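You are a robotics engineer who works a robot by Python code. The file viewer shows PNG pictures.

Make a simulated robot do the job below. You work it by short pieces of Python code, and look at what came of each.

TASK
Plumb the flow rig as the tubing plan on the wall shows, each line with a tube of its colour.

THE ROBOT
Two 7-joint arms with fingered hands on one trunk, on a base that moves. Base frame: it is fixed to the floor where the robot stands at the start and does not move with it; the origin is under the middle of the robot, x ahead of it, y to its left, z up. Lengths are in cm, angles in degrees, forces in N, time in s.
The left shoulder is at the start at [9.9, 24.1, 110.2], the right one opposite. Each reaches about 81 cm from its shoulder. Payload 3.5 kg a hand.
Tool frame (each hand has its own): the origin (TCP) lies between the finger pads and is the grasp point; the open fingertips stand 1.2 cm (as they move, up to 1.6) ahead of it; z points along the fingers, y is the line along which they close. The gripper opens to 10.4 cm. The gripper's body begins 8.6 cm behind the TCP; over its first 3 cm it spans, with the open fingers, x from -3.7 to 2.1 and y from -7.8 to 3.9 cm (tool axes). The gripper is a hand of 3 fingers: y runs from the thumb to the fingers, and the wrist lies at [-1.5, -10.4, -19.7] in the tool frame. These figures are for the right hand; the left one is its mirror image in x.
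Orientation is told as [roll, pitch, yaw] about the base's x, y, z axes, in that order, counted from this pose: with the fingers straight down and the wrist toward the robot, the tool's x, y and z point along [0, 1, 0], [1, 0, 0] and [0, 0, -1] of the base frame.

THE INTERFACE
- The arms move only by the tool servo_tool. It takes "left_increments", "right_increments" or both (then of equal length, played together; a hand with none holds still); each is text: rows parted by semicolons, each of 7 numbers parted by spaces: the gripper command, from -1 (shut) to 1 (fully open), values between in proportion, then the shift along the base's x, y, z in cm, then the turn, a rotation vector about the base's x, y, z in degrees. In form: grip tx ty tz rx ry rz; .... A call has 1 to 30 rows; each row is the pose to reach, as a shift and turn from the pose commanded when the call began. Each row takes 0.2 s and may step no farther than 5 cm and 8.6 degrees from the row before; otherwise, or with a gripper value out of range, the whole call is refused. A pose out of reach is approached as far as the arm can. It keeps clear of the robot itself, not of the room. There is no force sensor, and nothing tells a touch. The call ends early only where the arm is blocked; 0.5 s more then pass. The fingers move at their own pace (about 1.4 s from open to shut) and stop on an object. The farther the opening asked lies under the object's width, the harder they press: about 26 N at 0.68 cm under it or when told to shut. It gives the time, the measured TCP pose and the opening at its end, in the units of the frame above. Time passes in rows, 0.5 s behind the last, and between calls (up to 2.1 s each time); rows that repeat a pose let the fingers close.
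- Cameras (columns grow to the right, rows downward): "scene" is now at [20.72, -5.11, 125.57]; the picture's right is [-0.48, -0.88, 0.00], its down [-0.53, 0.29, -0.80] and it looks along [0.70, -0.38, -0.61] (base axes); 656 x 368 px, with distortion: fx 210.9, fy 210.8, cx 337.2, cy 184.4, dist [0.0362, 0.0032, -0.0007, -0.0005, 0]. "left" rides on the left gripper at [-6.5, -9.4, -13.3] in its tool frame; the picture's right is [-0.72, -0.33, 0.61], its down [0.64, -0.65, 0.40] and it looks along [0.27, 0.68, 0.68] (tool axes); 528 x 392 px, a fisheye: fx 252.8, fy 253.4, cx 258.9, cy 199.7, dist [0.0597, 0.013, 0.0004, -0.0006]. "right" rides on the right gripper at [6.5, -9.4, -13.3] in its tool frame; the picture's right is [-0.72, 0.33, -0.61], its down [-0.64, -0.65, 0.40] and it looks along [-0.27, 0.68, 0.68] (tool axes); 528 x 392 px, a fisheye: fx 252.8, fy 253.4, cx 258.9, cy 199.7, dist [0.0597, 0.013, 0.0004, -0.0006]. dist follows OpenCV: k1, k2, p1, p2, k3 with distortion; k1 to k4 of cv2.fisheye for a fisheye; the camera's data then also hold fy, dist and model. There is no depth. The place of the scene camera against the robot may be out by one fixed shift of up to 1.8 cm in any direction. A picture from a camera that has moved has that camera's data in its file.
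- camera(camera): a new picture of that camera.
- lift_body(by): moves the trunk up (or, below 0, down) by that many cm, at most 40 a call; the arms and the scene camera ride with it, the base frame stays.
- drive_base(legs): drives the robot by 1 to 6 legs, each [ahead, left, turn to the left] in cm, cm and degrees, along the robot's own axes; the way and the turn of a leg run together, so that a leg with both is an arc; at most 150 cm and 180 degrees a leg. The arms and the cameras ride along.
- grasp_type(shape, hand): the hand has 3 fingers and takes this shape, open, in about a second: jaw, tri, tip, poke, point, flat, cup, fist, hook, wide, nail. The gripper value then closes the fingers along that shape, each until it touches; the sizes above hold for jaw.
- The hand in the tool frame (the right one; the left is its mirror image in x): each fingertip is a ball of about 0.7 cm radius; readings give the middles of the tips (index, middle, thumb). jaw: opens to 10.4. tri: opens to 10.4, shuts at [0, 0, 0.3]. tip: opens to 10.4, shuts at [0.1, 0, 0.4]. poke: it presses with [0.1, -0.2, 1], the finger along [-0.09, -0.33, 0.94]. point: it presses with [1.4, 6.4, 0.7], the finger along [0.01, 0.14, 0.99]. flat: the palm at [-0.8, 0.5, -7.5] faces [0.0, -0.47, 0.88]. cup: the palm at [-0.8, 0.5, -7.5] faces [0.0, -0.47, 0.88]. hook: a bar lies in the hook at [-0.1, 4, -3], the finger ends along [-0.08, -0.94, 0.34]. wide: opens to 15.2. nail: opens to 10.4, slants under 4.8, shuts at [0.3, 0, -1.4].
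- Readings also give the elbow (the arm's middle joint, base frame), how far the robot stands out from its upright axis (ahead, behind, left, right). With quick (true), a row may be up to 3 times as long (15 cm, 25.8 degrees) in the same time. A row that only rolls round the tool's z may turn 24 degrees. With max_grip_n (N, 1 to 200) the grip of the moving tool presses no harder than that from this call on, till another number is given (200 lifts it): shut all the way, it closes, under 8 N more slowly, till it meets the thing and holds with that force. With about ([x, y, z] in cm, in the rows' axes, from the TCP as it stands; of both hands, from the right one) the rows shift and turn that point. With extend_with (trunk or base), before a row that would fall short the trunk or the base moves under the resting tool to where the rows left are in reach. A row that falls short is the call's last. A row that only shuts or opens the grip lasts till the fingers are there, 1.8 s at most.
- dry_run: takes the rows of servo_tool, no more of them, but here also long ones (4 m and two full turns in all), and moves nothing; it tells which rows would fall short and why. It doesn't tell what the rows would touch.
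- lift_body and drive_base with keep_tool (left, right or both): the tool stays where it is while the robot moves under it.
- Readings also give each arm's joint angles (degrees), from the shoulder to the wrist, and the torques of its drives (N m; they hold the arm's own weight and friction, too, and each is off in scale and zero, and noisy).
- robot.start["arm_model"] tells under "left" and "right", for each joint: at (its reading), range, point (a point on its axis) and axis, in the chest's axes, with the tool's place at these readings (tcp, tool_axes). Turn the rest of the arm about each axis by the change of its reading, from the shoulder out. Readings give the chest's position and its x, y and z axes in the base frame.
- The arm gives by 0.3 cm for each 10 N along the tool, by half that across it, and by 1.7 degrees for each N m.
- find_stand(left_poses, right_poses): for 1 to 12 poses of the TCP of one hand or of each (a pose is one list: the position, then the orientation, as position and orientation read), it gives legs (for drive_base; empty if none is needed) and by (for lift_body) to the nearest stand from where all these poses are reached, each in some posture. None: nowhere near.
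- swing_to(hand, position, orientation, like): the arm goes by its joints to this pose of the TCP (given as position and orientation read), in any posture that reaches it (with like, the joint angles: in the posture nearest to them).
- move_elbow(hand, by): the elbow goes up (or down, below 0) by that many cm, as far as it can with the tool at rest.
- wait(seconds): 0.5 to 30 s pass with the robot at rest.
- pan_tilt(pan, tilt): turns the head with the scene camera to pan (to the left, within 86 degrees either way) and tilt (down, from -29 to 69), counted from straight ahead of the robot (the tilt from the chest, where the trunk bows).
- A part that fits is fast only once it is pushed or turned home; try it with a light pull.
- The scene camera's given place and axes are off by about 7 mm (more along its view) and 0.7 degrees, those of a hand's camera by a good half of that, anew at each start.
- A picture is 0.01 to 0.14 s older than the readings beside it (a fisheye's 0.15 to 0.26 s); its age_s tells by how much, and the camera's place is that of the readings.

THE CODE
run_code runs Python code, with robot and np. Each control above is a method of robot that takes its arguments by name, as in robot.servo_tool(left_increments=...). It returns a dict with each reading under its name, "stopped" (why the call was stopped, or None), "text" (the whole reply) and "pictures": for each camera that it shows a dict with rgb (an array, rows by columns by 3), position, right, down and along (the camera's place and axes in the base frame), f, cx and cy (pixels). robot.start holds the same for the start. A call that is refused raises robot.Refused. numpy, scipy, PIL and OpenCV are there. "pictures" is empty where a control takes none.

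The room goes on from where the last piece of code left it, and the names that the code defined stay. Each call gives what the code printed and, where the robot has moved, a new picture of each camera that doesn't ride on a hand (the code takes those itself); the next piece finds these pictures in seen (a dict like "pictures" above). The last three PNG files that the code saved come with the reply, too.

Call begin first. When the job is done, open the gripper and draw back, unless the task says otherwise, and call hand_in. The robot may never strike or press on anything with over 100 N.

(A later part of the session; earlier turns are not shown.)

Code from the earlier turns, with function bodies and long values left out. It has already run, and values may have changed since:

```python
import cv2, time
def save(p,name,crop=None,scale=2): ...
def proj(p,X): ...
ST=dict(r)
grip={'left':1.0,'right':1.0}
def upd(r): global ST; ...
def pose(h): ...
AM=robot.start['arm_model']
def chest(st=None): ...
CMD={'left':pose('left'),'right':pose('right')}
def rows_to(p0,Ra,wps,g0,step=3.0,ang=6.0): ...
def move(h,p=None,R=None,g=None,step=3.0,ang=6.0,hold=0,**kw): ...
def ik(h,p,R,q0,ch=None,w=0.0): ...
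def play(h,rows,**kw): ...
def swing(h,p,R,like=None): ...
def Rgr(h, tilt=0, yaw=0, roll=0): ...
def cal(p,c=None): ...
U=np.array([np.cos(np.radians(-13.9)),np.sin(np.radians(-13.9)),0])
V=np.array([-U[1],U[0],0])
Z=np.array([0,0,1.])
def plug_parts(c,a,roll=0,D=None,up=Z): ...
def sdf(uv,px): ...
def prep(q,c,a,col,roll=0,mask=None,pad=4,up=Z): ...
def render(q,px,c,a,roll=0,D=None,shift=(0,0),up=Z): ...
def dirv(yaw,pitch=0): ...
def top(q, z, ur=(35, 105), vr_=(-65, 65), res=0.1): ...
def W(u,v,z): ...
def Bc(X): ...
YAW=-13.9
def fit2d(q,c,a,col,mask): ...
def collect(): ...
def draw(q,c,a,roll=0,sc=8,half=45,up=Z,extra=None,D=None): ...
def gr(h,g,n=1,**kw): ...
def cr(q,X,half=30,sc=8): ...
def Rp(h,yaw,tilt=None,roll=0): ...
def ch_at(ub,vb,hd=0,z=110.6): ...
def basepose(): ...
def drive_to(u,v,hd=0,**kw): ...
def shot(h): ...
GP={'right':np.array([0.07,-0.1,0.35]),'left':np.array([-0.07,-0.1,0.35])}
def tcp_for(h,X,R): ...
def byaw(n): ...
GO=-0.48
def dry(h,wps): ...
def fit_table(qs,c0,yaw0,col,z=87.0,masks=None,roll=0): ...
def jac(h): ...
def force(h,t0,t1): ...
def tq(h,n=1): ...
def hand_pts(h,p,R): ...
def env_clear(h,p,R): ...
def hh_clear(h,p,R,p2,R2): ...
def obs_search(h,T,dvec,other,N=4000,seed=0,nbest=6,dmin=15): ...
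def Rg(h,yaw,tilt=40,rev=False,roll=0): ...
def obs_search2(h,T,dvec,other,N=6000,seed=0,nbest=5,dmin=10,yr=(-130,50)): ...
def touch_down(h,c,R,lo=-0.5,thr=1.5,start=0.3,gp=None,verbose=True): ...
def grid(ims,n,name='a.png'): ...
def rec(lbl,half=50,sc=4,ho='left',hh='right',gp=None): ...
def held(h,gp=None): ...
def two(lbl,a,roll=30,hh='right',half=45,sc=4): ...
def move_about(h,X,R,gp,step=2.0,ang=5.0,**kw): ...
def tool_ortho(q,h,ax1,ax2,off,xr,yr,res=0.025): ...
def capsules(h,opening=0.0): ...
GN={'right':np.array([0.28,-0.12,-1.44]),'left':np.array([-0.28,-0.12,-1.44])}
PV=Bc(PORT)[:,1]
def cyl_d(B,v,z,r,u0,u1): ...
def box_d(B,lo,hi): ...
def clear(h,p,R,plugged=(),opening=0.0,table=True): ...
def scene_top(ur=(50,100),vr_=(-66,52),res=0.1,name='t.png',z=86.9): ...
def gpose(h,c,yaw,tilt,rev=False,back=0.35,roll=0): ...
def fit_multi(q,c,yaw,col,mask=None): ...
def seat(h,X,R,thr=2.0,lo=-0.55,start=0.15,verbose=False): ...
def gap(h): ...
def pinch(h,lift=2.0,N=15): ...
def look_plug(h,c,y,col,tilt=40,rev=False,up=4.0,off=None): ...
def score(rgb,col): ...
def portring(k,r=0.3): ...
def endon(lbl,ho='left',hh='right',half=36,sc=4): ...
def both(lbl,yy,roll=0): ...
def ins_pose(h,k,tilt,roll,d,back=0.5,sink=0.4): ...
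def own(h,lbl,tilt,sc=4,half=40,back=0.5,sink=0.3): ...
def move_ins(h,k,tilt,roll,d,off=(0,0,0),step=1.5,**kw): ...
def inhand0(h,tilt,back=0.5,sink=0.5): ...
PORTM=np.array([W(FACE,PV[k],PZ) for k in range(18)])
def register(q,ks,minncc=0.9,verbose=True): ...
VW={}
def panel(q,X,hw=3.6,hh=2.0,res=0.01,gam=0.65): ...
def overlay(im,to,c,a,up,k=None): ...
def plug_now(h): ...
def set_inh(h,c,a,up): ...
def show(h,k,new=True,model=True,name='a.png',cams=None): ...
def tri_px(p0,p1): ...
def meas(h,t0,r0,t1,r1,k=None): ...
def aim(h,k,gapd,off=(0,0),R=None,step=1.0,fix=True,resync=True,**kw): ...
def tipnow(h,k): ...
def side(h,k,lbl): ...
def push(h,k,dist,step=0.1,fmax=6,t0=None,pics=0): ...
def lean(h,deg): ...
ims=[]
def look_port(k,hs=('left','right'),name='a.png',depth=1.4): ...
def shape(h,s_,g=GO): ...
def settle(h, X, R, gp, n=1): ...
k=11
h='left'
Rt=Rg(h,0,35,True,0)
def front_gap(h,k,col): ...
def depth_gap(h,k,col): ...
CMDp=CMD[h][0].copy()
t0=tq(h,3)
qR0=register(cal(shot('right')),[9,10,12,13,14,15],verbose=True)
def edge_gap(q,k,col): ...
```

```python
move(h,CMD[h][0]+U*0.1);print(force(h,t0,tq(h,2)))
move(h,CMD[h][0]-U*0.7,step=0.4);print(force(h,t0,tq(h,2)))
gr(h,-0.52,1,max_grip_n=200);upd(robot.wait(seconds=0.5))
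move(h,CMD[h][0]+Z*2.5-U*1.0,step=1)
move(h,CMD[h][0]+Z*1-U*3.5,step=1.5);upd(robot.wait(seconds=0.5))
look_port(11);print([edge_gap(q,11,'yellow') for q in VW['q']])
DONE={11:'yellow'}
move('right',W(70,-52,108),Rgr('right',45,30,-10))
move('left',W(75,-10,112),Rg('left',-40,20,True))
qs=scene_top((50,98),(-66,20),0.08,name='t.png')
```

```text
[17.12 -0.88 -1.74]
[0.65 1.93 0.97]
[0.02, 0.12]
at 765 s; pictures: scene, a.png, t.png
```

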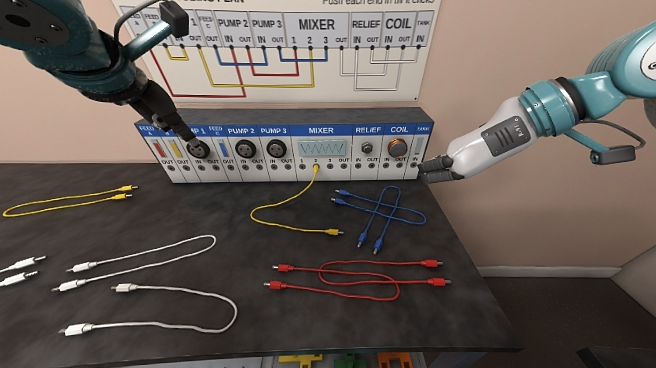

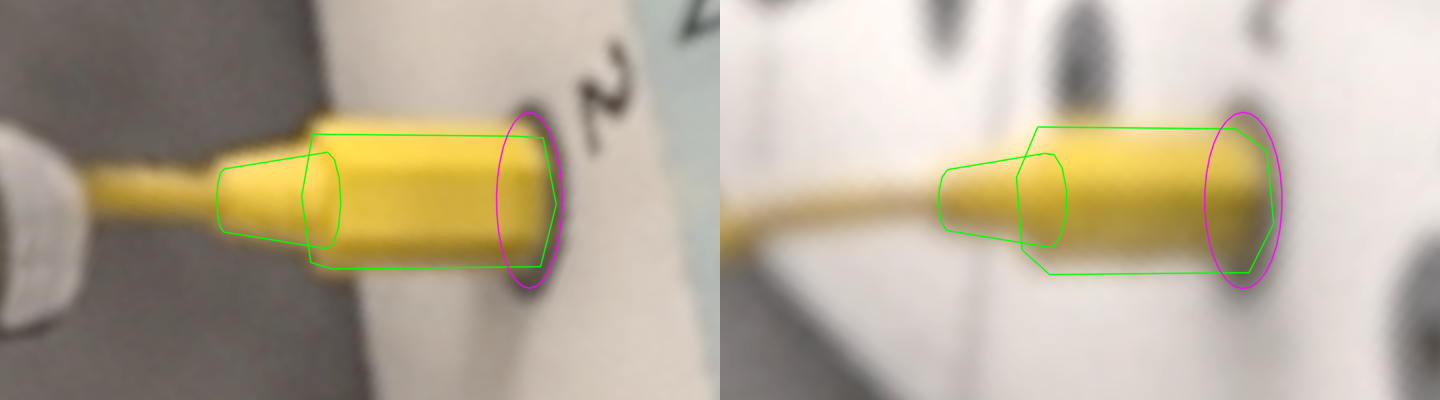

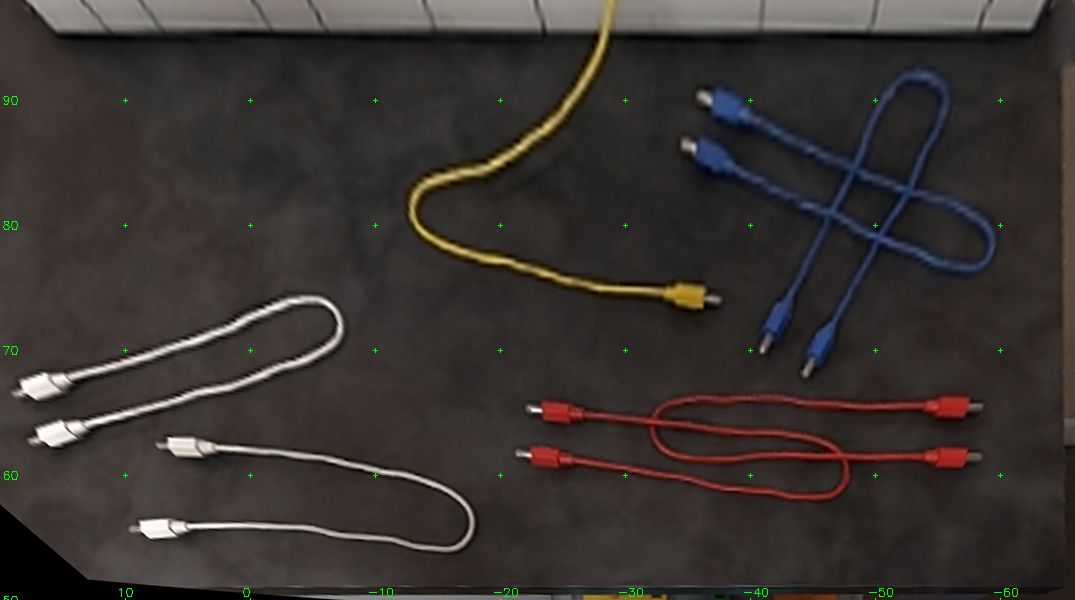

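```python
import io,contextlib
def other(h): return 'left' if h=='right' else 'right'
def go(h,X,R,gp=None,step=2.5,ang=6.0,minc=0.4,g=None,**kw):
    gp=GN[h] if gp is None else gp
    X0=CMD[h][0]+CMD[h][1]@gp
    rows=[(g_,p-Rr@gp,Rr) for g_,p,Rr in rows_to(X0,CMD[h][1],[(X,R,g)],grip[h],step,ang)]
    if minc is not None:
        cl=[clear(h,p,Rr,DONE,1.4 if grip[h]>-0.7 else 0,table=False) for _,p,Rr in rows];m=min(cl)
        if m[0]<minc: raise RuntimeError('clearance %s at row %d of %d'%(m,cl.index(m),len(cl)))
    return play(h,rows,**kw)
YAWC={}
def goy(h,X,y0,y1,tilt,rev,roll0=0,roll1=0,**kw):
    # turn about the upright axis from plug yaw y0 to y1 (unwrapped) while going to X
    X0=CMD[h][0]+CMD[h][1]@GN[h];n=max(1,int(np.ceil(abs(y1-y0)/70)))
    for i in range(1,n+1):
        go(h,X0+(X-X0)*i/n,Rg(h,y0+(y1-y0)*i/n,tilt,rev,roll0+(roll1-roll0)*i/n),**kw)
def hover(h,c,y,col,tilt=12,rev=True,up=3.5):
    if ST[h+'_shape']!='nail': shape(h,'nail')
    p_,R_,X=gpose(h,c,y,tilt,rev,back=0.5)
    off=-dirv(y+YAW)*1.8 if rev else np.zeros(3)
    go(h,X+off+Z*9,R_,g=GO,max_grip_n=200);go(h,X+off+Z*up,R_);upd(robot.wait(seconds=0.5))
    q=cal(shot(h));c,y,e=fit_multi(q,c,y,col);print('plug',Bc(c),round(y,1),'fit',round(e,3))
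    ims.append(draw(q,c,dirv(y+YAW),half=45,sc=3))
    return c,y,e
def grab(h,c,y,tilt=12,rev=True,back=0.5,N=15,g=-0.52):
    p_,R_,X=gpose(h,c,y,tilt,rev,back=back)
    go(h,X+Z*2.2,R_,g=g,step=1.5)
    e=X+Z*2.2-(pose(h)[0]+pose(h)[1]@GN[h]);e[2]=0
    if np.linalg.norm(e)>0.2: X=X+e*0.7
    dz=seat(h,X,R_,thr=1.5,start=0.25)
    gr(h,-1,1,max_grip_n=5);upd(robot.wait(seconds=1.5));g0=gap(h)
    move(h,CMD[h][0]+Z*1.6,step=0.6)
    gr(h,-1,1,max_grip_n=N);upd(robot.wait(seconds=1.5))
    print('gap',g0,gap(h))
    q=cal(shot(h));ims.append(draw(q,held(h)+dirv(y+YAW)*back-Z*0.3,dirv(y+YAW),half=45,sc=3))
    if gap(h)<1.95: raise RuntimeError('plug lost')
def put(h,z=87.45,rise=7):
    X=CMD[h][0]+CMD[h][1]@GN[h];X[2]=z
    go(h,X,CMD[h][1],step=1.0);print('put at',Bc(X),'gap',gap(h))
    gr(h,-0.5,1,max_grip_n=200);upd(robot.wait(seconds=0.5))
    go(h,X+Z*rise,CMD[h][1],step=2)
ims=[]
c,y,e=hover('left',W(74.3,-35.1,87),-95,'yellow')
assert e<0.2
grab('left',c,y)
print(dry('left',[(W(68,-24,91),Rg('left',-160,12,True)),(W(76,2,90),Rg('left',-225,12,True))]))
grid(ims,2)
```

```text
plug [ 73.9  -35.31  87.  ] -97.3 fit 0.148
touch dz -0.05 [-0.3, -0.4, -0.8, -2.3] z 86.78
gap 2.61 2.34
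every row is in reach
at 785 s; pictures: scene, a.png
```

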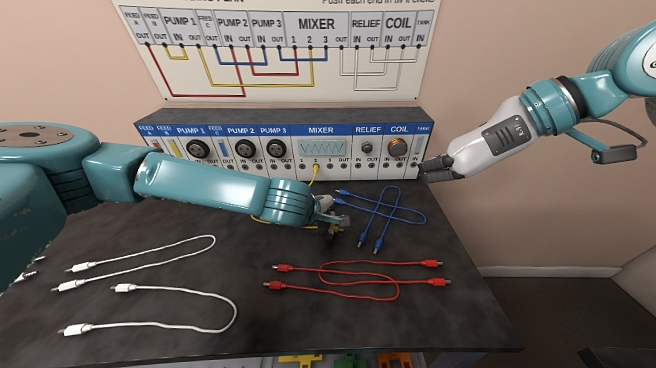

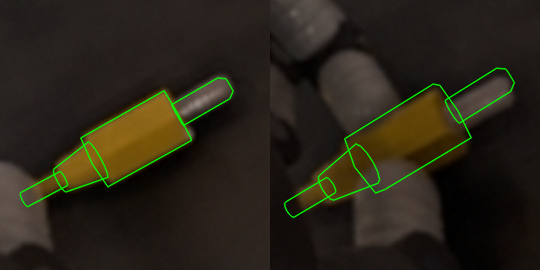

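```python
goy('left',W(64,-27,90.5),y,-150,12,True)
goy('left',W(64,-13,90.5),-150,-195,12,True);print(gap('left'))
goy('left',W(79,2,90),-195,-235,12,True);print(gap('left'),ST['left_joint angles'])
put('left')
goy('left',W(70,10,106),-235,-150,12,True)
qs=scene_top((50,98),(-66,20),0.1,name='t.png')
```

```text
2.26
2.38 [100.4, 36.2, -119.0, 23.1, 128.1, -115.6, -143.5]
put at [79.    2.   87.45] gap 2.32
at 801 s; pictures: scene, t.png
```

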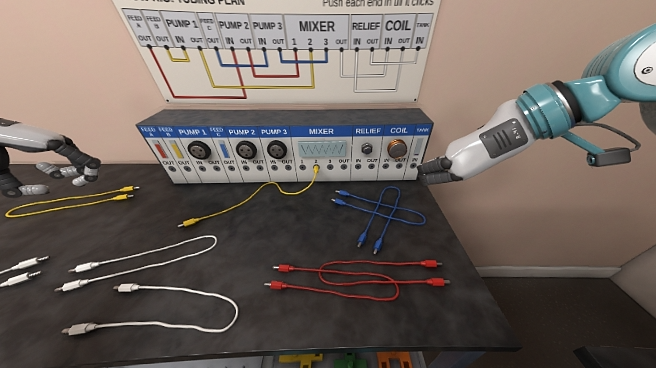

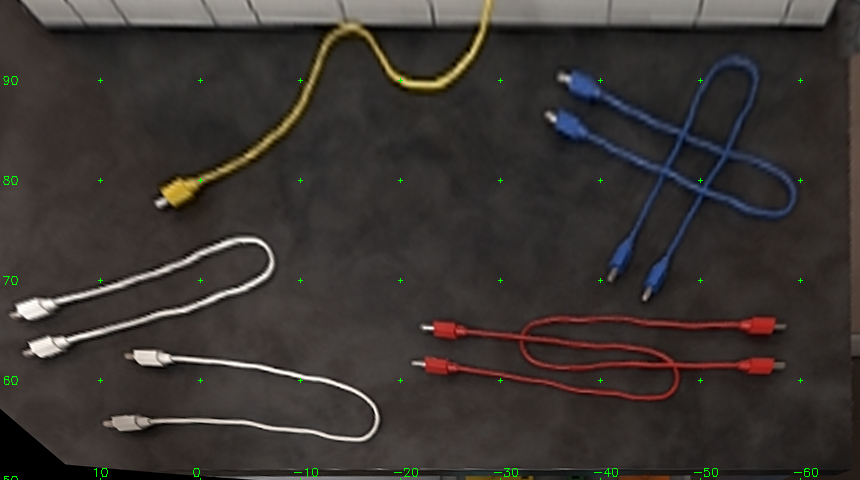

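```python
def slide(h,c,y,col,dest,y1=None,rev=True,tilt=8):
    y1=y if y1 is None else y1
    if ST[h+'_shape']!='tip': shape(h,'tip')
    R_=Rg(h,y,tilt,rev);off=-dirv(y+YAW)*2.2 if rev else dirv(y+YAW)*0.5
    go(h,c+off+Z*9,R_,gp=GP[h],g=GO,max_grip_n=200);go(h,c+off+Z*4,R_,gp=GP[h]);upd(robot.wait(seconds=0.5))
    q=cal(shot(h));c2,y2,e=fit_multi(q,c,y,col);print('plug',Bc(c2),round(y2,1),'fit',round(e,3))
    ims.append(draw(q,c2,dirv(y2+YAW),half=45,sc=3))
    if e>0.22: raise RuntimeError('poor fit')
    R_=Rg(h,y2,tilt,rev)
    go(h,c2+Z*2.2,R_,gp=GP[h],step=1.5)
    e=c2+Z*2.2-(pose(h)[0]+pose(h)[1]@GP[h]);zz=Z*(0.12+e[2]*0.7)
    go(h,c2+zz,R_,gp=GP[h],step=0.7)
    gr(h,-1,1,max_grip_n=5);upd(robot.wait(seconds=1.0))
    go(h,np.r_[dest[:2],87.0]+zz,Rg(h,y1,tilt,rev),gp=GP[h],step=0.8,ang=3);print('gap',gap(h))
    gr(h,-0.5,1,max_grip_n=200);upd(robot.wait(seconds=0.5))
    go(h,np.r_[dest[:2],96.0],CMD[h][1],gp=GP[h])
ims=[]
move('left',W(72,5,110),Rg('left',-120,12,True))
go('right',W(66,-52,102),Rg('right',-90,8,False))
slide('right',W(65.2,-56.2,87),-88,'red',W(69.3,-55.5,87),-80,rev=False)
print(ST['right_joint angles'])
go('right',W(62,-28,100),Rg('right',85,8,True))
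slide('right',W(61.0,-23.8,87),85,'red',W(56.3,-23.2,87),95,rev=True)
print(ST['right_joint angles'])
c,y,e=hover('right',W(64.6,-24.6,87),85,'red')
grid(ims,3)
```

```text
plug [ 65.03 -56.23  87.  ] -93.2 fit 0.144
gap 2.25
[90.3, 39.5, -72.9, 119.8, 53.6, -87.2, 51.5]
plug [ 60.95 -23.83  87.  ] 83.0 fit 0.117
gap 1.32
[100.0, -12.5, -86.0, 113.0, 53.1, -98.4, 107.5]
plug [ 64.59 -24.64  87.  ] 83.7 fit 0.124
at 842 s; pictures: scene, a.png
```

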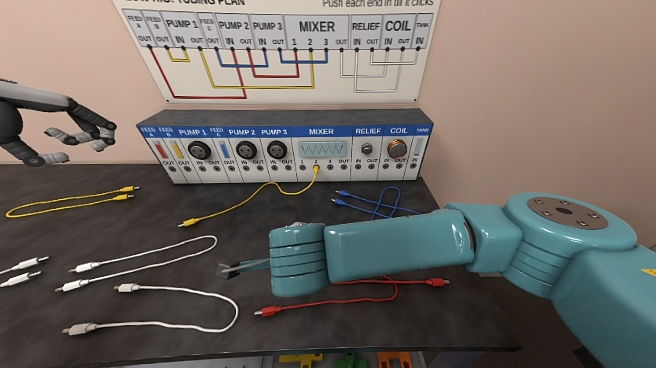

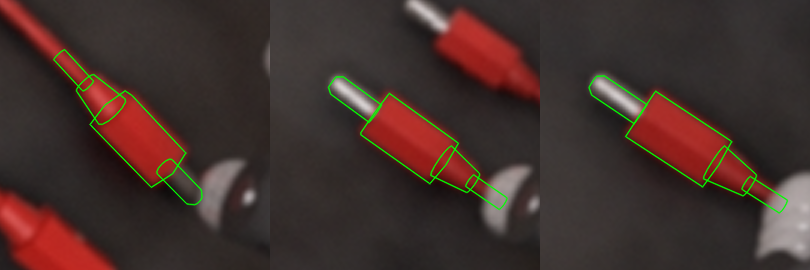

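```python
ims=[]
grab('right',c,y)
go('right',W(65,-26,91),Rg('right',y,12,True))
goy('right',W(77,-37,90),y,15,12,True)
put('right')
goy('right',W(70,-50,108),15,90,12,True)
qs=scene_top((50,98),(-66,20),0.1,name='t.png')
```

```text
touch dz -0.15 [-0.9, -0.5, -1.4, -1.4, -3.3] z 86.89
gap 2.44 2.46
put at [ 77.   -37.    87.45] gap 2.45
at 868 s; pictures: scene, t.png
```

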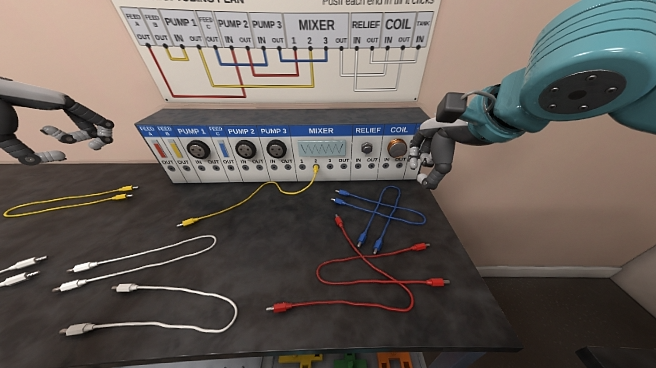

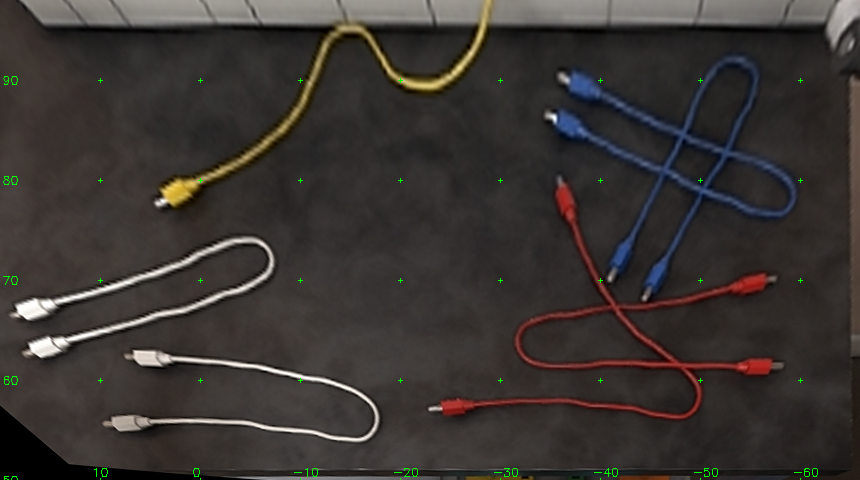

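```python
ims=[]
go('right',W(75,-62,118),Rg('right',120,12,True))
go('left',W(66,-25,104),Rg('left',-100,12,True))
c,y,e=hover('left',W(61.3,-56.1,87),-91,'red');assert e<0.2
grab('left',c,y)
go('left',W(61.3,-54,90.3),Rg('left',y,12,True))
go('left',W(62,-37.5,90.3),Rg('left',-85,12,True))
put('left')
go('left',W(70,-15,106),Rg('left',-60,12,True))
qs=scene_top((50,98),(-66,20),0.1,name='t.png')
```

```text
plug [ 60.88 -55.94  87.  ] -90.1 fit 0.158
touch dz -0.25 [-0.3, 0.3, 0.6, 0.1, -1.4, -3.2] z 86.76
gap 2.57 2.48
put at [ 62.   -37.5   87.45] gap 2.4
at 903 s; pictures: scene, t.png
```

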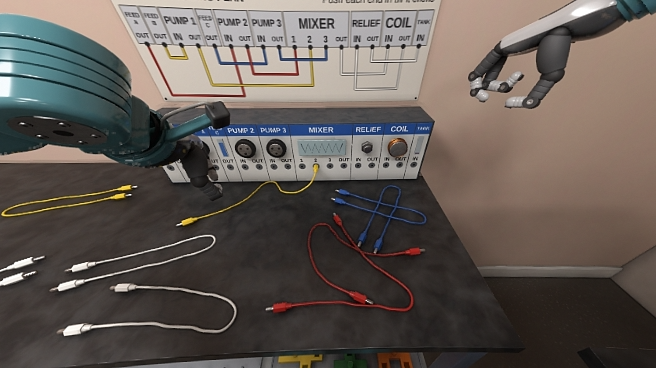

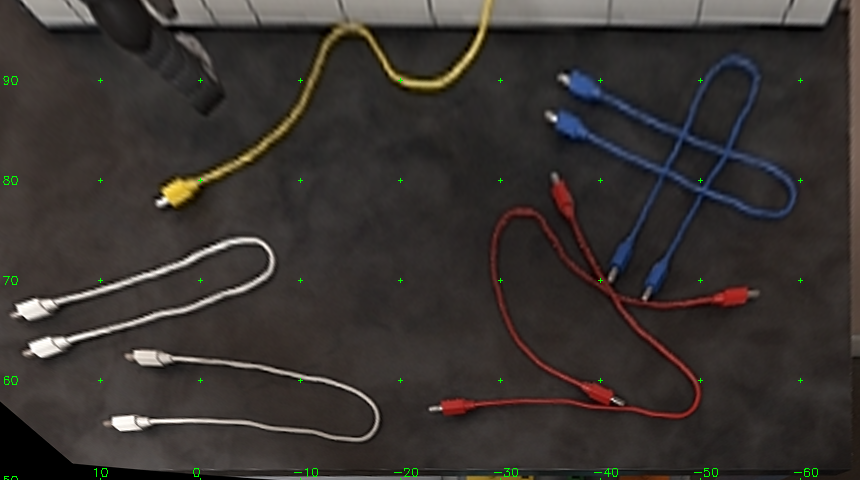

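```python
for h_,k_,pl_ in [('left',10,[11]),('left',9,[10]),('left',8,[9]),('left',7,[8]),('right',12,[11]),('right',15,[14]),('right',16,[15]),('right',17,[16])]:
    s_=1 if h_=='right' else -1
    print(h_,k_,[(ro,clear(h_,*ins_pose(h_,k_,12,ro*s_,0.8),pl_,0.8)) for ro in (15,20,25,30,45)])
def sgn(h): return 1 if h=='right' else -1
def observer(o,k,far=0):
    s_=sgn(o);RO=Rgr(o,62,59*s_,-35*s_)
    T=W(82.5-far*0.15,PV[k-1]-s_*(5.5+far),94.8+far*0.2)
    if np.linalg.norm(CMD[o][0]-T)>14:
        go(o,W(74,PV[k-1]-s_*20,106),Rgr(o,45,45*s_,-15*s_),gp=np.zeros(3),g=-0.9,max_grip_n=200)
    go(o,T,RO,gp=np.zeros(3),g=-0.9,max_grip_n=200)
def prep_ins(h,k,y,roll=22,tilt=12):
    s_=sgn(h);p_,R_=ins_pose(h,k,tilt,roll*s_,4.6);X=p_+R_@GN[h]
    X0=CMD[h][0]+CMD[h][1]@GN[h]
    go(h,np.r_[X0[:2],92.5],CMD[h][1],step=1.5)
    goy(h,X-U*3+Z*0.5,y,0,tilt,True,0,roll*s_,step=2,ang=4)
    go(h,X,R_,step=1.5);print('gap',gap(h),ST[h+'_joint angles'])
    observer(other(h),k);upd(robot.wait(seconds=0.5))
    set_inh(h,*inhand0(h,tilt,0.45,0.35));show(h,k)
ims=[]
c,y,e=hover('left',W(78.5,-36.1,87),20,'red');assert e<0.2
print(ST['left_joint angles'])
grab('left',c,y)
prep_ins('left',10,y)
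```

```text
left 10 [(15, (0.48, 'plug11')), (20, (0.64, 'p3')), (25, (0.64, 'p3')), (30, (0.64, 'p3')), (45, (0.69, 'mixer'))]
left 9 [(15, (0.56, 'plug10')), (20, (0.56, 'p3')), (25, (0.47, 'p3')), (30, (0.4, 'p3')), (45, (0.3, 'p3'))]
left 8 [(15, (0.3, 'p3')), (20, (0.3, 'p3')), (25, (0.3, 'p3')), (30, (0.3, 'p3')), (45, (0.27, 'p3'))]
left 7 [(15, (0.54, 'plug8')), (20, (0.55, 'p2')), (25, (0.46, 'p2')), (30, (0.4, 'p2')), (45, (0.3, 'p2'))]
right 12 [(15, (0.48, 'plug11')), (20, (0.7, 'mixer')), (25, (0.7, 'mixer')), (30, (0.7, 'mixer')), (45, (0.69, 'mixer'))]
right 15 [(15, (-0.6, 'relief')), (20, (-0.6, 'relief')), (25, (-0.6, 'relief')), (30, (-0.6, 'relief')), (45, (-0.4, 'relief'))]
right 16 [(15, (-0.06, 'coil')), (20, (-0.13, 'coil')), (25, (-0.23, 'coil')), (30, (-0.3, 'coil')), (45, (-0.4, 'coil'))]
right 17 [(15, (-0.4, 'coil')), (20, (-0.4, 'coil')), (25, (-0.4, 'coil')), (30, (-0.4, 'coil')), (45, (-0.4, 'coil'))]
Traceback (most recent call last):
  File "code89", line 21, in <module>
    c,y,e=hover('left',W(78.5,-36.1,87),20,'red');assert e<0.2
          ~~~~~^^^^^^^^^^^^^^^^^^^^^^^^^^^^^^^^^^
  File "code84", line 22, in hover
    go(h,X+off+Z*9,R_,g=GO,max_grip_n=200);go(h,X+off+Z*up,R_);upd(robot.wait(seconds=0.5))
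                                           ~~^^^^^^^^^^^^^^^^^
  File "code84", line 11, in go
    return play(h,rows,**kw)
  File "code9", line 10, in play
    CMD[h]=pose(h); raise RuntimeError('short/stop: %s %s'%(r.get('stopped'),short(r)))
                    ^^^^^^^^^^^^^^^^^^^^^^^^^^^^^^^^^^^^^^^^^^^^^^^^^^^^^^^^^^^^^^^^^^^
RuntimeError: short/stop: None [('left hand out of reach, approached as far as the arm can', 'row 3 (row 3: joint 3, 7 at its end (1 is at the shoulder); short by 1.0 cm and 1.0 degrees)')]
at 907 s; pictures: scene
```

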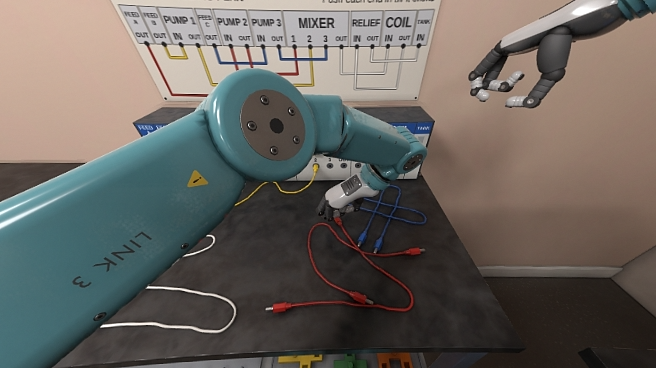

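```python
print(ST['left_joint angles'],Bc(held('left')))
go('left',W(77,-34,99),Rg('left',0,12,True))
def best_ik(h,p,R,ch,fam):
    rg=np.array(AM[h]['range'],float);out=[]
    for q0 in ([[95,15,-80,65,45,-100,140],[110,15,-115,70,70,-100,140]] if fam=='A' else [[100,15,-95,65,-125,85,-30],[110,15,-120,70,-100,90,0]]):
        q,e,m=ik(h,p,R,np.array(q0,float),ch,w=0.25)
        if e<0.35: out.append((round(m),q.round(0).tolist()))
    return max(out) if out else None
for hd,vb,zc in [(-12,-33,112.6),(5,-35,112.6),(-12,-33,122)]:
    ch=ch_at(21,vb,hd,zc);print('stand',hd,vb,zc)
    for nm,(p_,R_) in [('ins',ins_pose('left',10,12,-22,0.8)),('tip',(PORTM[9]-U*1.2-Rg('left',0,35,True)@GP['left'],Rg('left',0,35,True)))]+[(yy,gpose('left',W(78.5,-36,87),yy,12,True)[:2]) for yy in (-90,0,25,50)]:
        print('  ',nm,best_ik('left',p_,R_,ch,'A'),best_ik('left',p_,R_,ch,'B'))
```

```text
[119.5, -19.3, -146.3, 50.5, 132.5, -97.0, 172.6] [ 76.42 -36.74  91.23]
stand -12 -33 112.6
   ins (23, [104.0, 16.0, -95.0, 47.0, 77.0, -92.0, 138.0]) (27, [107.0, 16.0, -104.0, 47.0, -95.0, 88.0, -41.0])
   tip (10, [96.0, 13.0, -88.0, 60.0, 38.0, -105.0, 156.0]) (22, [110.0, 10.0, -117.0, 60.0, -115.0, 93.0, -15.0])
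   -90 (36, [90.0, 34.0, -91.0, 108.0, 41.0, -75.0, 97.0]) (30, [102.0, 33.0, -105.0, 108.0, -134.0, 68.0, -75.0])
   0 (1, [107.0, -3.0, -115.0, 65.0, 87.0, -103.0, 171.0]) (14, [108.0, -3.0, -118.0, 65.0, -89.0, 101.0, -9.0])
   25 None (4, [102.0, -12.0, -115.0, 39.0, -83.0, 111.0, -2.0])
   50 None None
stand 5 -35 112.6
   ins None None
   tip None None
   -90 (35, [91.0, 12.0, -90.0, 89.0, 45.0, -68.0, 84.0]) (34, [100.0, 11.0, -102.0, 89.0, -129.0, 61.0, -88.0])
   0 None None
   25 None None
   50 None None
stand -12 -33 122
   ins (13, [88.0, 1.0, -81.0, 15.0, 60.0, -80.0, 124.0]) (13, [90.0, 2.0, -94.0, 15.0, -106.0, 79.0, -55.0])
   tip (23, [76.0, 2.0, -67.0, 38.0, 11.0, -92.0, 148.0]) (25, [91.0, 2.0, -114.0, 38.0, -124.0, 84.0, -19.0])
   -90 (49, [72.0, 30.0, -87.0, 94.0, 29.0, -66.0, 92.0]) (19, [87.0, 28.0, -107.0, 94.0, -145.0, 59.0, -74.0])
   0 (11, [81.0, -7.0, -98.0, 44.0, 58.0, -104.0, 160.0]) (14, [87.0, -9.0, -113.0, 44.0, -107.0, 98.0, -17.0])
   25 None None
   50 None None
at 908 s; pictures: scene
```

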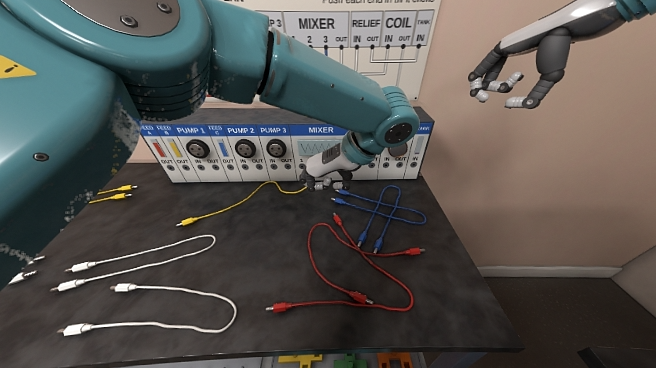

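```python
go('left',W(68,-15,110),Rg('left',-45,12,True))
p_,R_=CMD['left']
qB=best_ik('left',p_,R_,chest(),'B');print(qB)
swing('left',p_,R_,like=qB[1])
ims=[]
def hover(h,c,y,col,tilt=12,rev=True,up=3.5,yh=None):
    if ST[h+'_shape']!='nail': shape(h,'nail')
    p_,R_,X=gpose(h,c,y if yh is None else yh,tilt,rev,back=0.5)
    off=-dirv(y+YAW)*1.8 if rev else np.zeros(3)
    go(h,X+off+Z*9,R_,g=GO,max_grip_n=200);go(h,X+off+Z*up,R_);upd(robot.wait(seconds=0.5))
    q=cal(shot(h));c,y,e=fit_multi(q,c,y,col);print('plug',Bc(c),round(y,1),'fit',round(e,3))
    ims.append(draw(q,c,dirv(y+YAW),half=45,sc=3))
    return c,y,e
c,y,e=hover('left',W(78.5,-36.1,87),20,'red',yh=5);print(ST['left_joint angles'])
for yy in (8,14,20): print(yy,dry('left',[gpose('left',c,yy,12,True)[:2]]))
grid(ims,1)
```

```text
(7, [144.0, 58.0, -101.0, 136.0, -92.0, 108.0, -49.0])
left [138.3, 57.9, -97.0, 136.0, -93.9, 110.3, -49.4] [62.53, -30.77, 108.55] [-11.8, -0.1, 30.9] elbow [54.65, -3.8, 124.72]
plug [ 78.1  -36.62  87.  ] 22.6 fit 0.207
[103.4, -2.4, -104.8, 65.8, -96.5, 113.4, -4.2]
8 every row is in reach
14 every row is in reach
20 every row is in reach
at 920 s; pictures: scene, a.png
```

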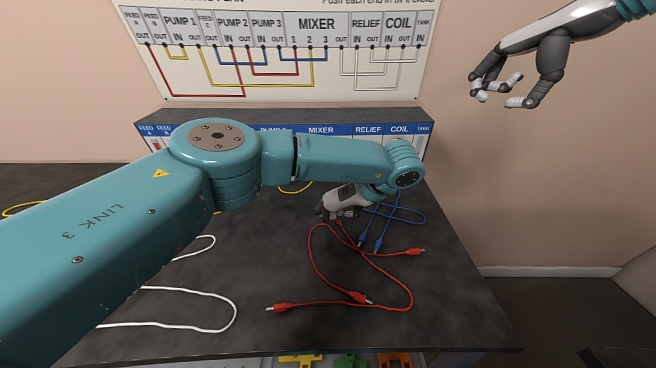

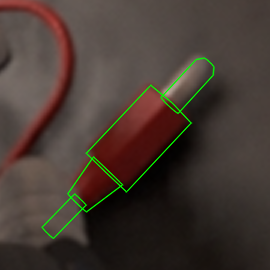

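```python
y=19
grab('left',c,y)
prep_ins('left',10,y)
```

```text
touch dz -0.25 [0.6, 0.1, 0.6, 0.3, 0.3, -2.3] z 86.78
gap 2.6 2.29
gap 2.29 [107.5, 22.8, -104.1, 65.0, -96.7, 88.7, -30.3]
reg [8, 9, 10, 12] [ 0.05 -0.16  0.01  0.05  0.08  0.08] res 0.15
model tip/rear px [[[510, 200], [82, 200]], [[1216, 200], [799, 201]]]
at 947 s; pictures: scene, a.png
```

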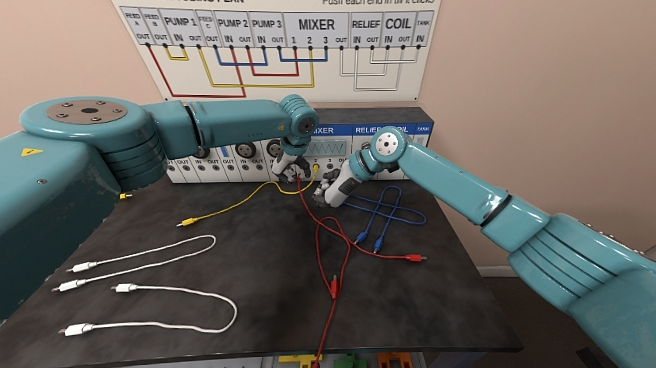

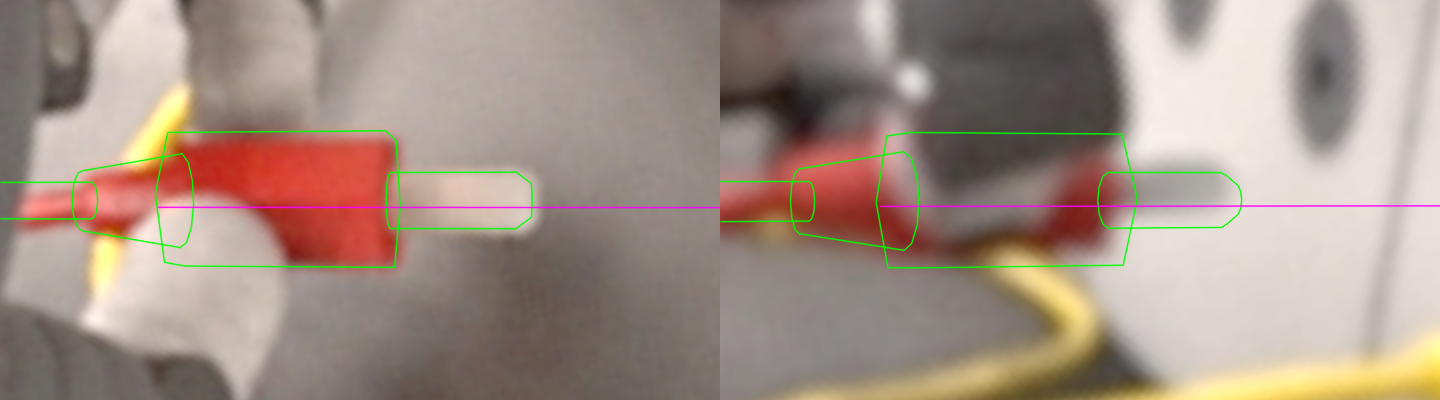

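```python
upd(robot.pan_tilt(pan=10,tilt=58))
p=shot('scene');save(p,'a.png',(230,60,450,330),4)
upd(robot.pan_tilt(pan=10,tilt=40))
```

```text
at 951 s; pictures: scene, a.png
```

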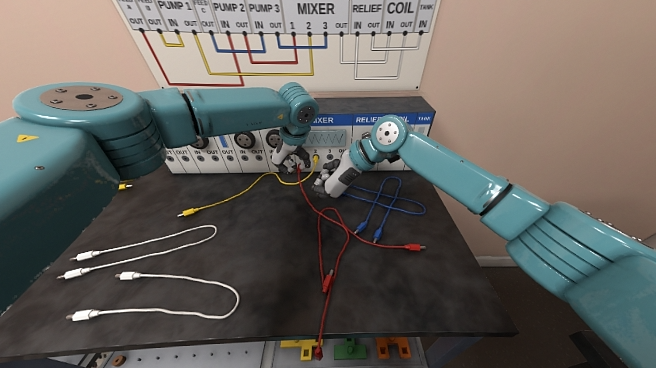

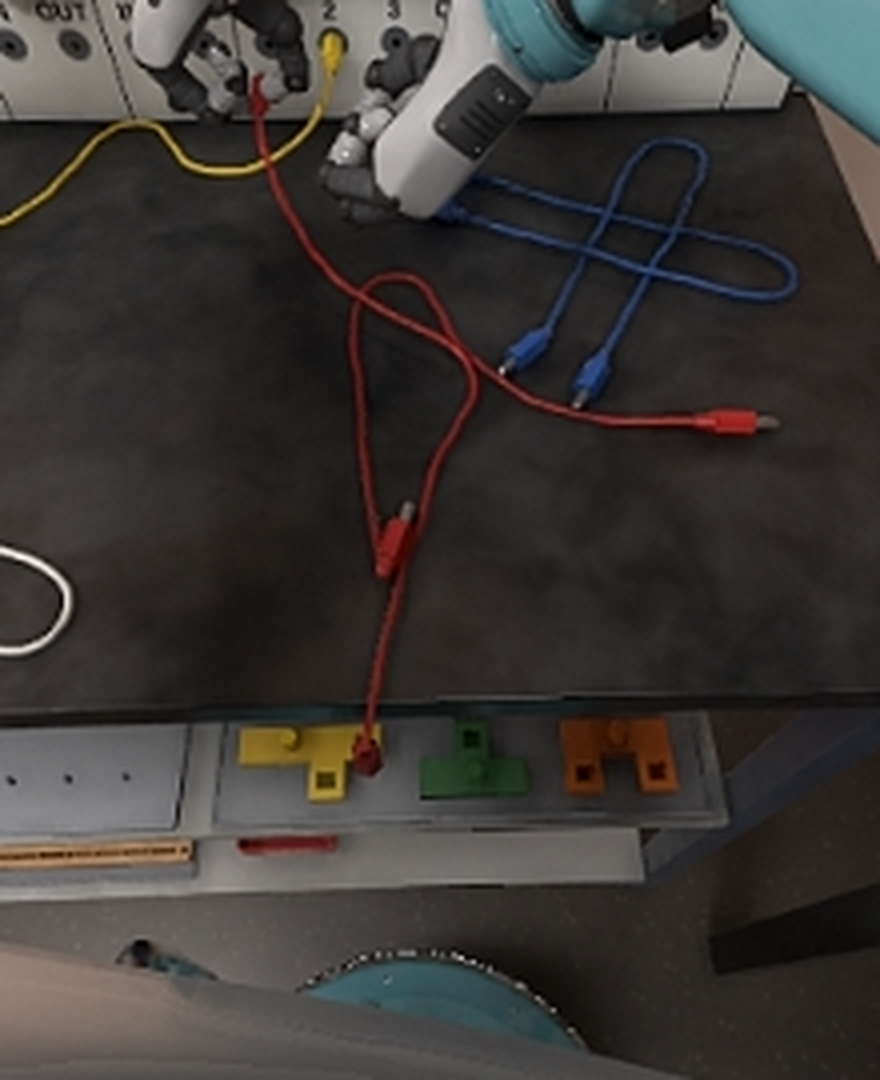

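```python
Xs=CMD['left'][0]+CMD['left'][1]@GN['left'];Rs=CMD['left'][1]
go('left',W(85,-12,100),Rs,step=1.5);print(gap('left'))
go('left',W(85,9,102),Rg('left',25,12,True,-10),step=1.5);print(gap('left'))
qs=scene_top((44,98),(-60,20),0.12,name='t.png')
```

```text
2.27
2.27
at 958 s; pictures: scene, t.png
```

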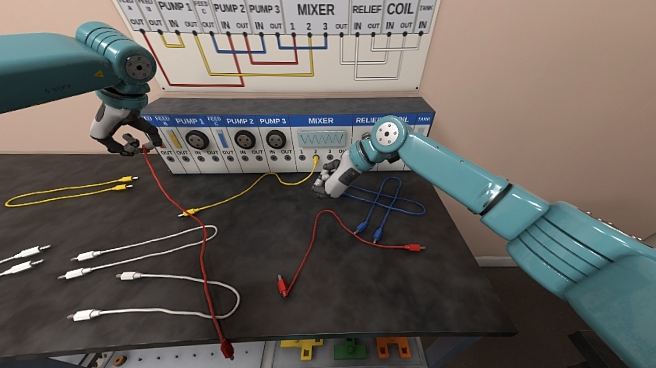

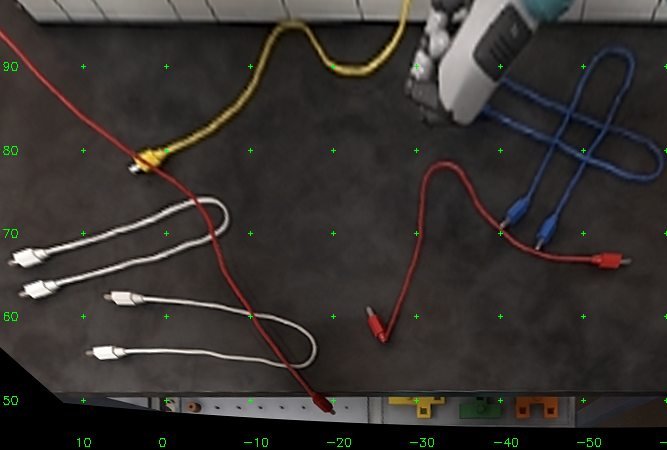

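```python
wp=[(W(86,0,116),Rg('left',10,35,True,-10)),(W(87,-14,126),Rg('left',0,55,True,-10)),(W(88,-25,131),Rg('left',0,60,True,-10))]
print(dry('left',[(X-R@GN['left'],R) for X,R in wp]))
for X,R in wp: go('left',X,R,step=1.5,ang=4);print(gap('left'))
qs=scene_top((44,98),(-60,20),0.12,name='t.png')
```

```text
every row is in reach
2.21
2.19
2.19
at 967 s; pictures: scene, t.png
```

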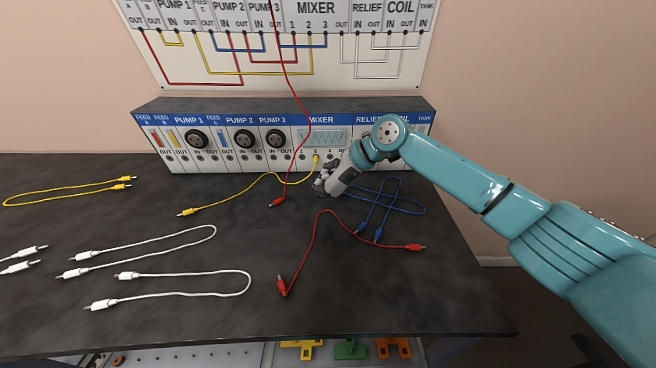

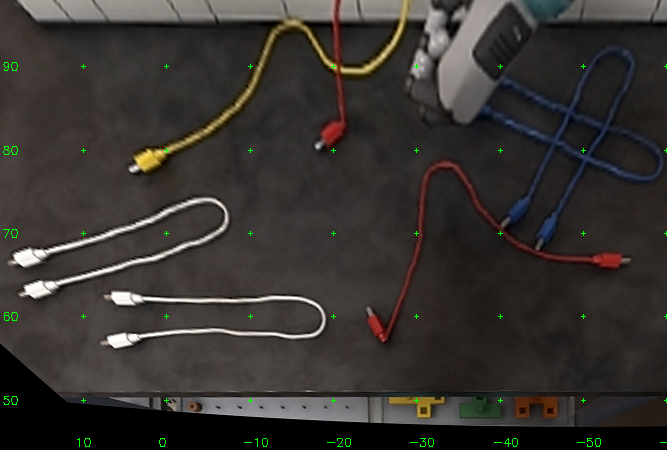

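```python
wp=[(W(78,-14,131),Rg('left',0,40,True,-10)),(W(68,-12,129),Rg('left',-15,25,True,-10))]
print(dry('left',[(X-R@GN['left'],R) for X,R in wp]))
for X,R in wp: go('left',X,R,step=1.5,ang=4);print(gap('left'))
qs=scene_top((44,98),(-60,20),0.12,name='t.png')
```

```text
left hand would fall short: row 3 (row 3: joint 1, 6 at its end (1 is at the shoulder); short by 3.3 cm and 7.0 degrees; another posture of the arm reaches the last pose; with extend_with the robot looks for a place from which the rows are in reach)
2.19
Traceback (most recent call last):
  File "code96", line 4, in <module>
    for X,R in wp: go('left',X,R,step=1.5,ang=4);print(gap('left'))
                   ~~^^^^^^^^^^^^^^^^^^^^^^^^^^^
  File "code84", line 11, in go
    return play(h,rows,**kw)
  File "code9", line 10, in play
    CMD[h]=pose(h); raise RuntimeError('short/stop: %s %s'%(r.get('stopped'),short(r)))
                    ^^^^^^^^^^^^^^^^^^^^^^^^^^^^^^^^^^^^^^^^^^^^^^^^^^^^^^^^^^^^^^^^^^^
RuntimeError: short/stop: None [('left hand out of reach, approached as far as the arm can', 'row 5 (row 5: joint 1, 6 at its end (1 is at the shoulder); short by 0.7 cm and 1.0 degrees)')]
at 971 s; pictures: scene
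```

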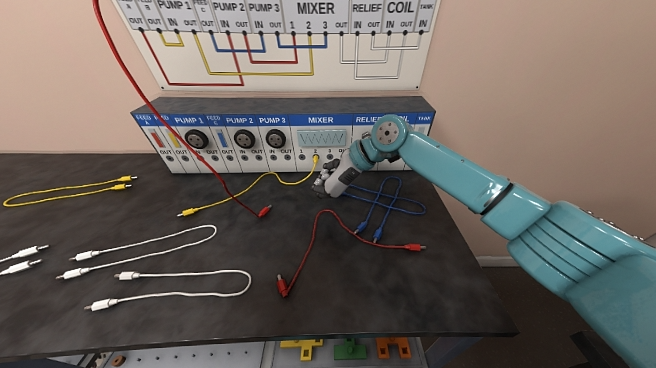

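```python
print(Bc(held('left')),gap('left'))
for X,R in [(W(70,-15,118),Rg('left',-15,30,True,-10)),(W(66,-21,104),Rg('left',-25,15,True,-10)),(W(76,-22,97),Rg('left',-10,12,True,-20)),(W(86,-23,93.5),Rs),(Xs,Rs)]:
    go('left',X,R,step=1.5,ang=4)
print(gap('left'),ST['left_joint angles']);upd(robot.wait(seconds=0.5))
show('left',10)
```

```text
[ 71.42 -12.93 129.62] 2.19
2.29 [115.1, 19.6, -120.1, 64.4, -83.6, 80.2, -30.2]
reg [8, 9, 10, 12] [-0.01 -0.17  0.03  0.06  0.07  0.09] res 0.18
model tip/rear px [[[510, 199], [81, 202]], [[1216, 200], [799, 201]]]
at 984 s; pictures: scene, a.png
```

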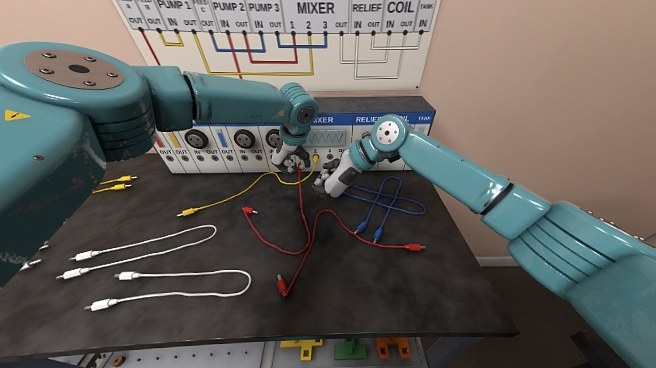

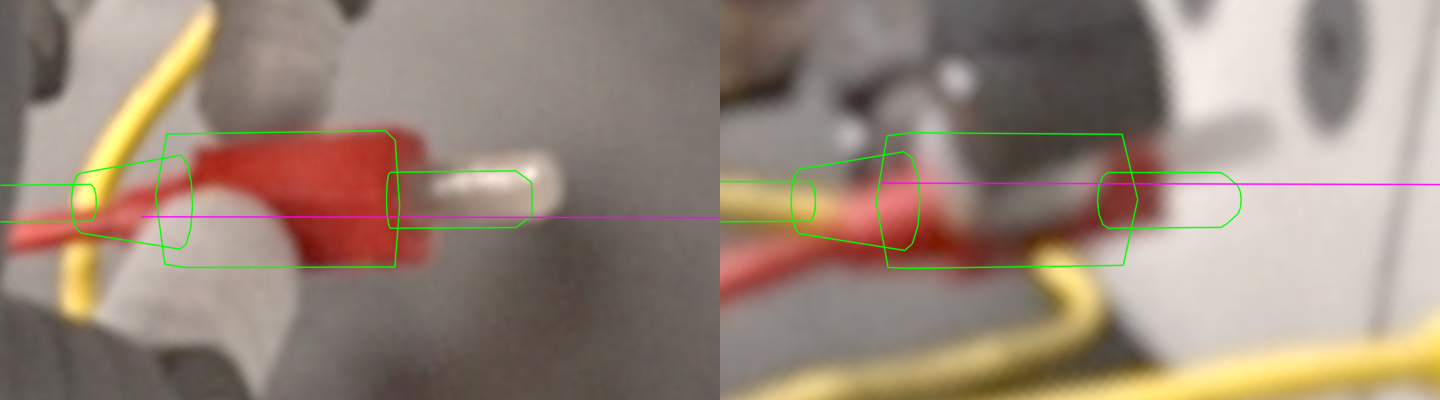

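```python
go('right',CMD['right'][0]-V*12+Z*5,CMD['right'][1],gp=np.zeros(3))
go('left',W(83,-24,91),Rg('left',-5,12,True),step=1.5,ang=4)
put('left',z=87.3,rise=4)
ims=[]
c,y,e=hover('left',W(83.5,-24,87),-5,'red');assert e<0.25
grab('left',c,y)
prep_ins('left',10,y)
```

```text
put at [ 83.  -24.   87.3] gap 2.24
plug [ 84.28 -24.15  87.  ] 9.8 fit 0.146
touch dz -0.15 [0.4, -0.4, 0.2, -0.7, -1.9] z 86.68
gap 2.58 2.52
gap 2.45 [111.6, 20.8, -113.2, 63.8, -89.4, 83.8, -30.1]
reg [8, 9, 10, 12] [-0.   -0.12  0.    0.06  0.03  0.05] res 0.26
model tip/rear px [[[510, 199], [82, 203]], [[1215, 199], [800, 202]]]
at 1013 s; pictures: scene, a.png
```

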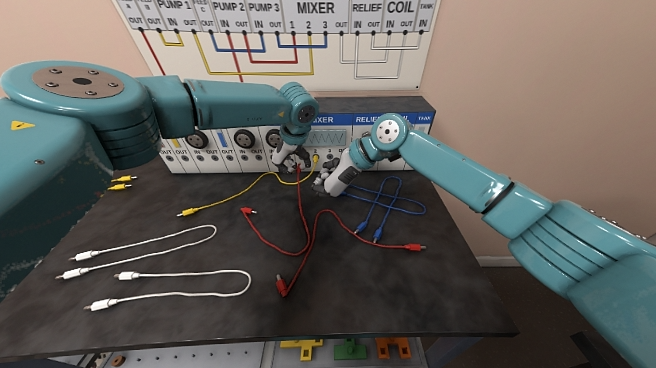

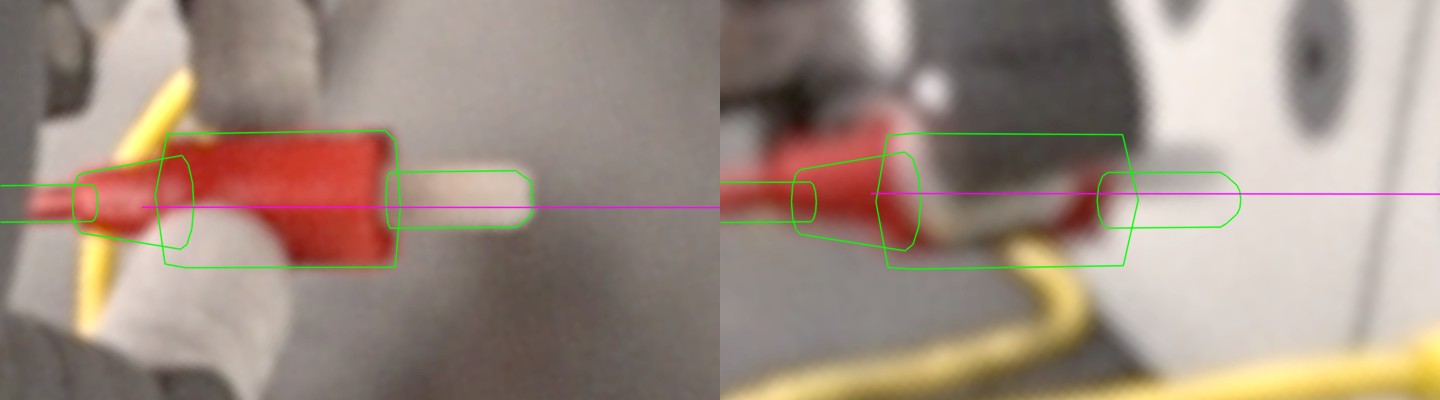

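```python
def half(h,k,depth=0.75,fmax=6.0,off=(0,0)):
    global ims
    aim(h,k,1.2,off=off);aim(h,k,0.5,off=off,fix=False,resync=False,step=0.5)
    ims=[];upd(robot.wait(seconds=0.5));side(h,k,'before')
    t0=tq(h,3);d=-0.5;log=[];lat=np.zeros(3)
    while d<depth-1e-6:
        st=0.2 if d<-0.25 else 0.1
        move(h,CMD[h][0]+U*st+lat);d+=st;F=force(h,t0,tq(h,2));log.append('%.1f:%s'%(d,F.round(1)))
        fl=np.sign(F[1:])*np.maximum(np.abs(F[1:])-0.8,0);lat=-W(0,*np.clip(fl*0.03,-0.06,0.06))
        if F[0]>fmax or np.linalg.norm(F[1:])>5: break
    print(' '.join(log));side(h,k,'in')
    c_=clear(h,*CMD[h],DONE,0.2);print('clear',c_,'gap',gap(h))
    return d,F
def let_go(h,k,F):
    move(h,CMD[h][0]-U*min(0.2,max(F[0],0)*0.03))
    gr(h,-0.6,1,max_grip_n=200);upd(robot.wait(seconds=0.7))
    Rh=CMD[h][1]
    move(h,CMD[h][0]-Rh[:,2]*2.2-U*0.6,step=0.8)
    move(h,CMD[h][0]+Z*2-U*4,step=1.5);side(h,k,'free')
meas('left',(514,197),(80,202),(1205,172),(790,175),10)
d,F=half('left',10)
grid(ims,3)
```

```text
len 4.39 yaw 0.7 pitch 0.5 in-hand [-0.41 -0.12  0.2 ] [-0.98  0.    0.2 ]
tip-port [-3.13  0.14  0.15]
-0.3:[-0.2  0.  -0.2] -0.1:[-0.2 -0.2 -0.1] 0.0:[-0.1 -0.3 -0.4] 0.1:[-0.1 -0.2 -0.2] 0.2:[ 0.4 -0.1 -0.5] 0.3:[ 0.3  0.1 -0.5] 0.4:[ 1.5 -0.1  0.4] 0.5:[ 2.7 -0.6 -0.2] 0.6:[ 3.3 -2.2  0.7] 0.7:[ 3.8 -1.2  0.1] 0.8:[ 5.2 -0.9  0.3]
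clear (0.33, 'p3') gap 2.27
at 1027 s; pictures: scene, a.png
```

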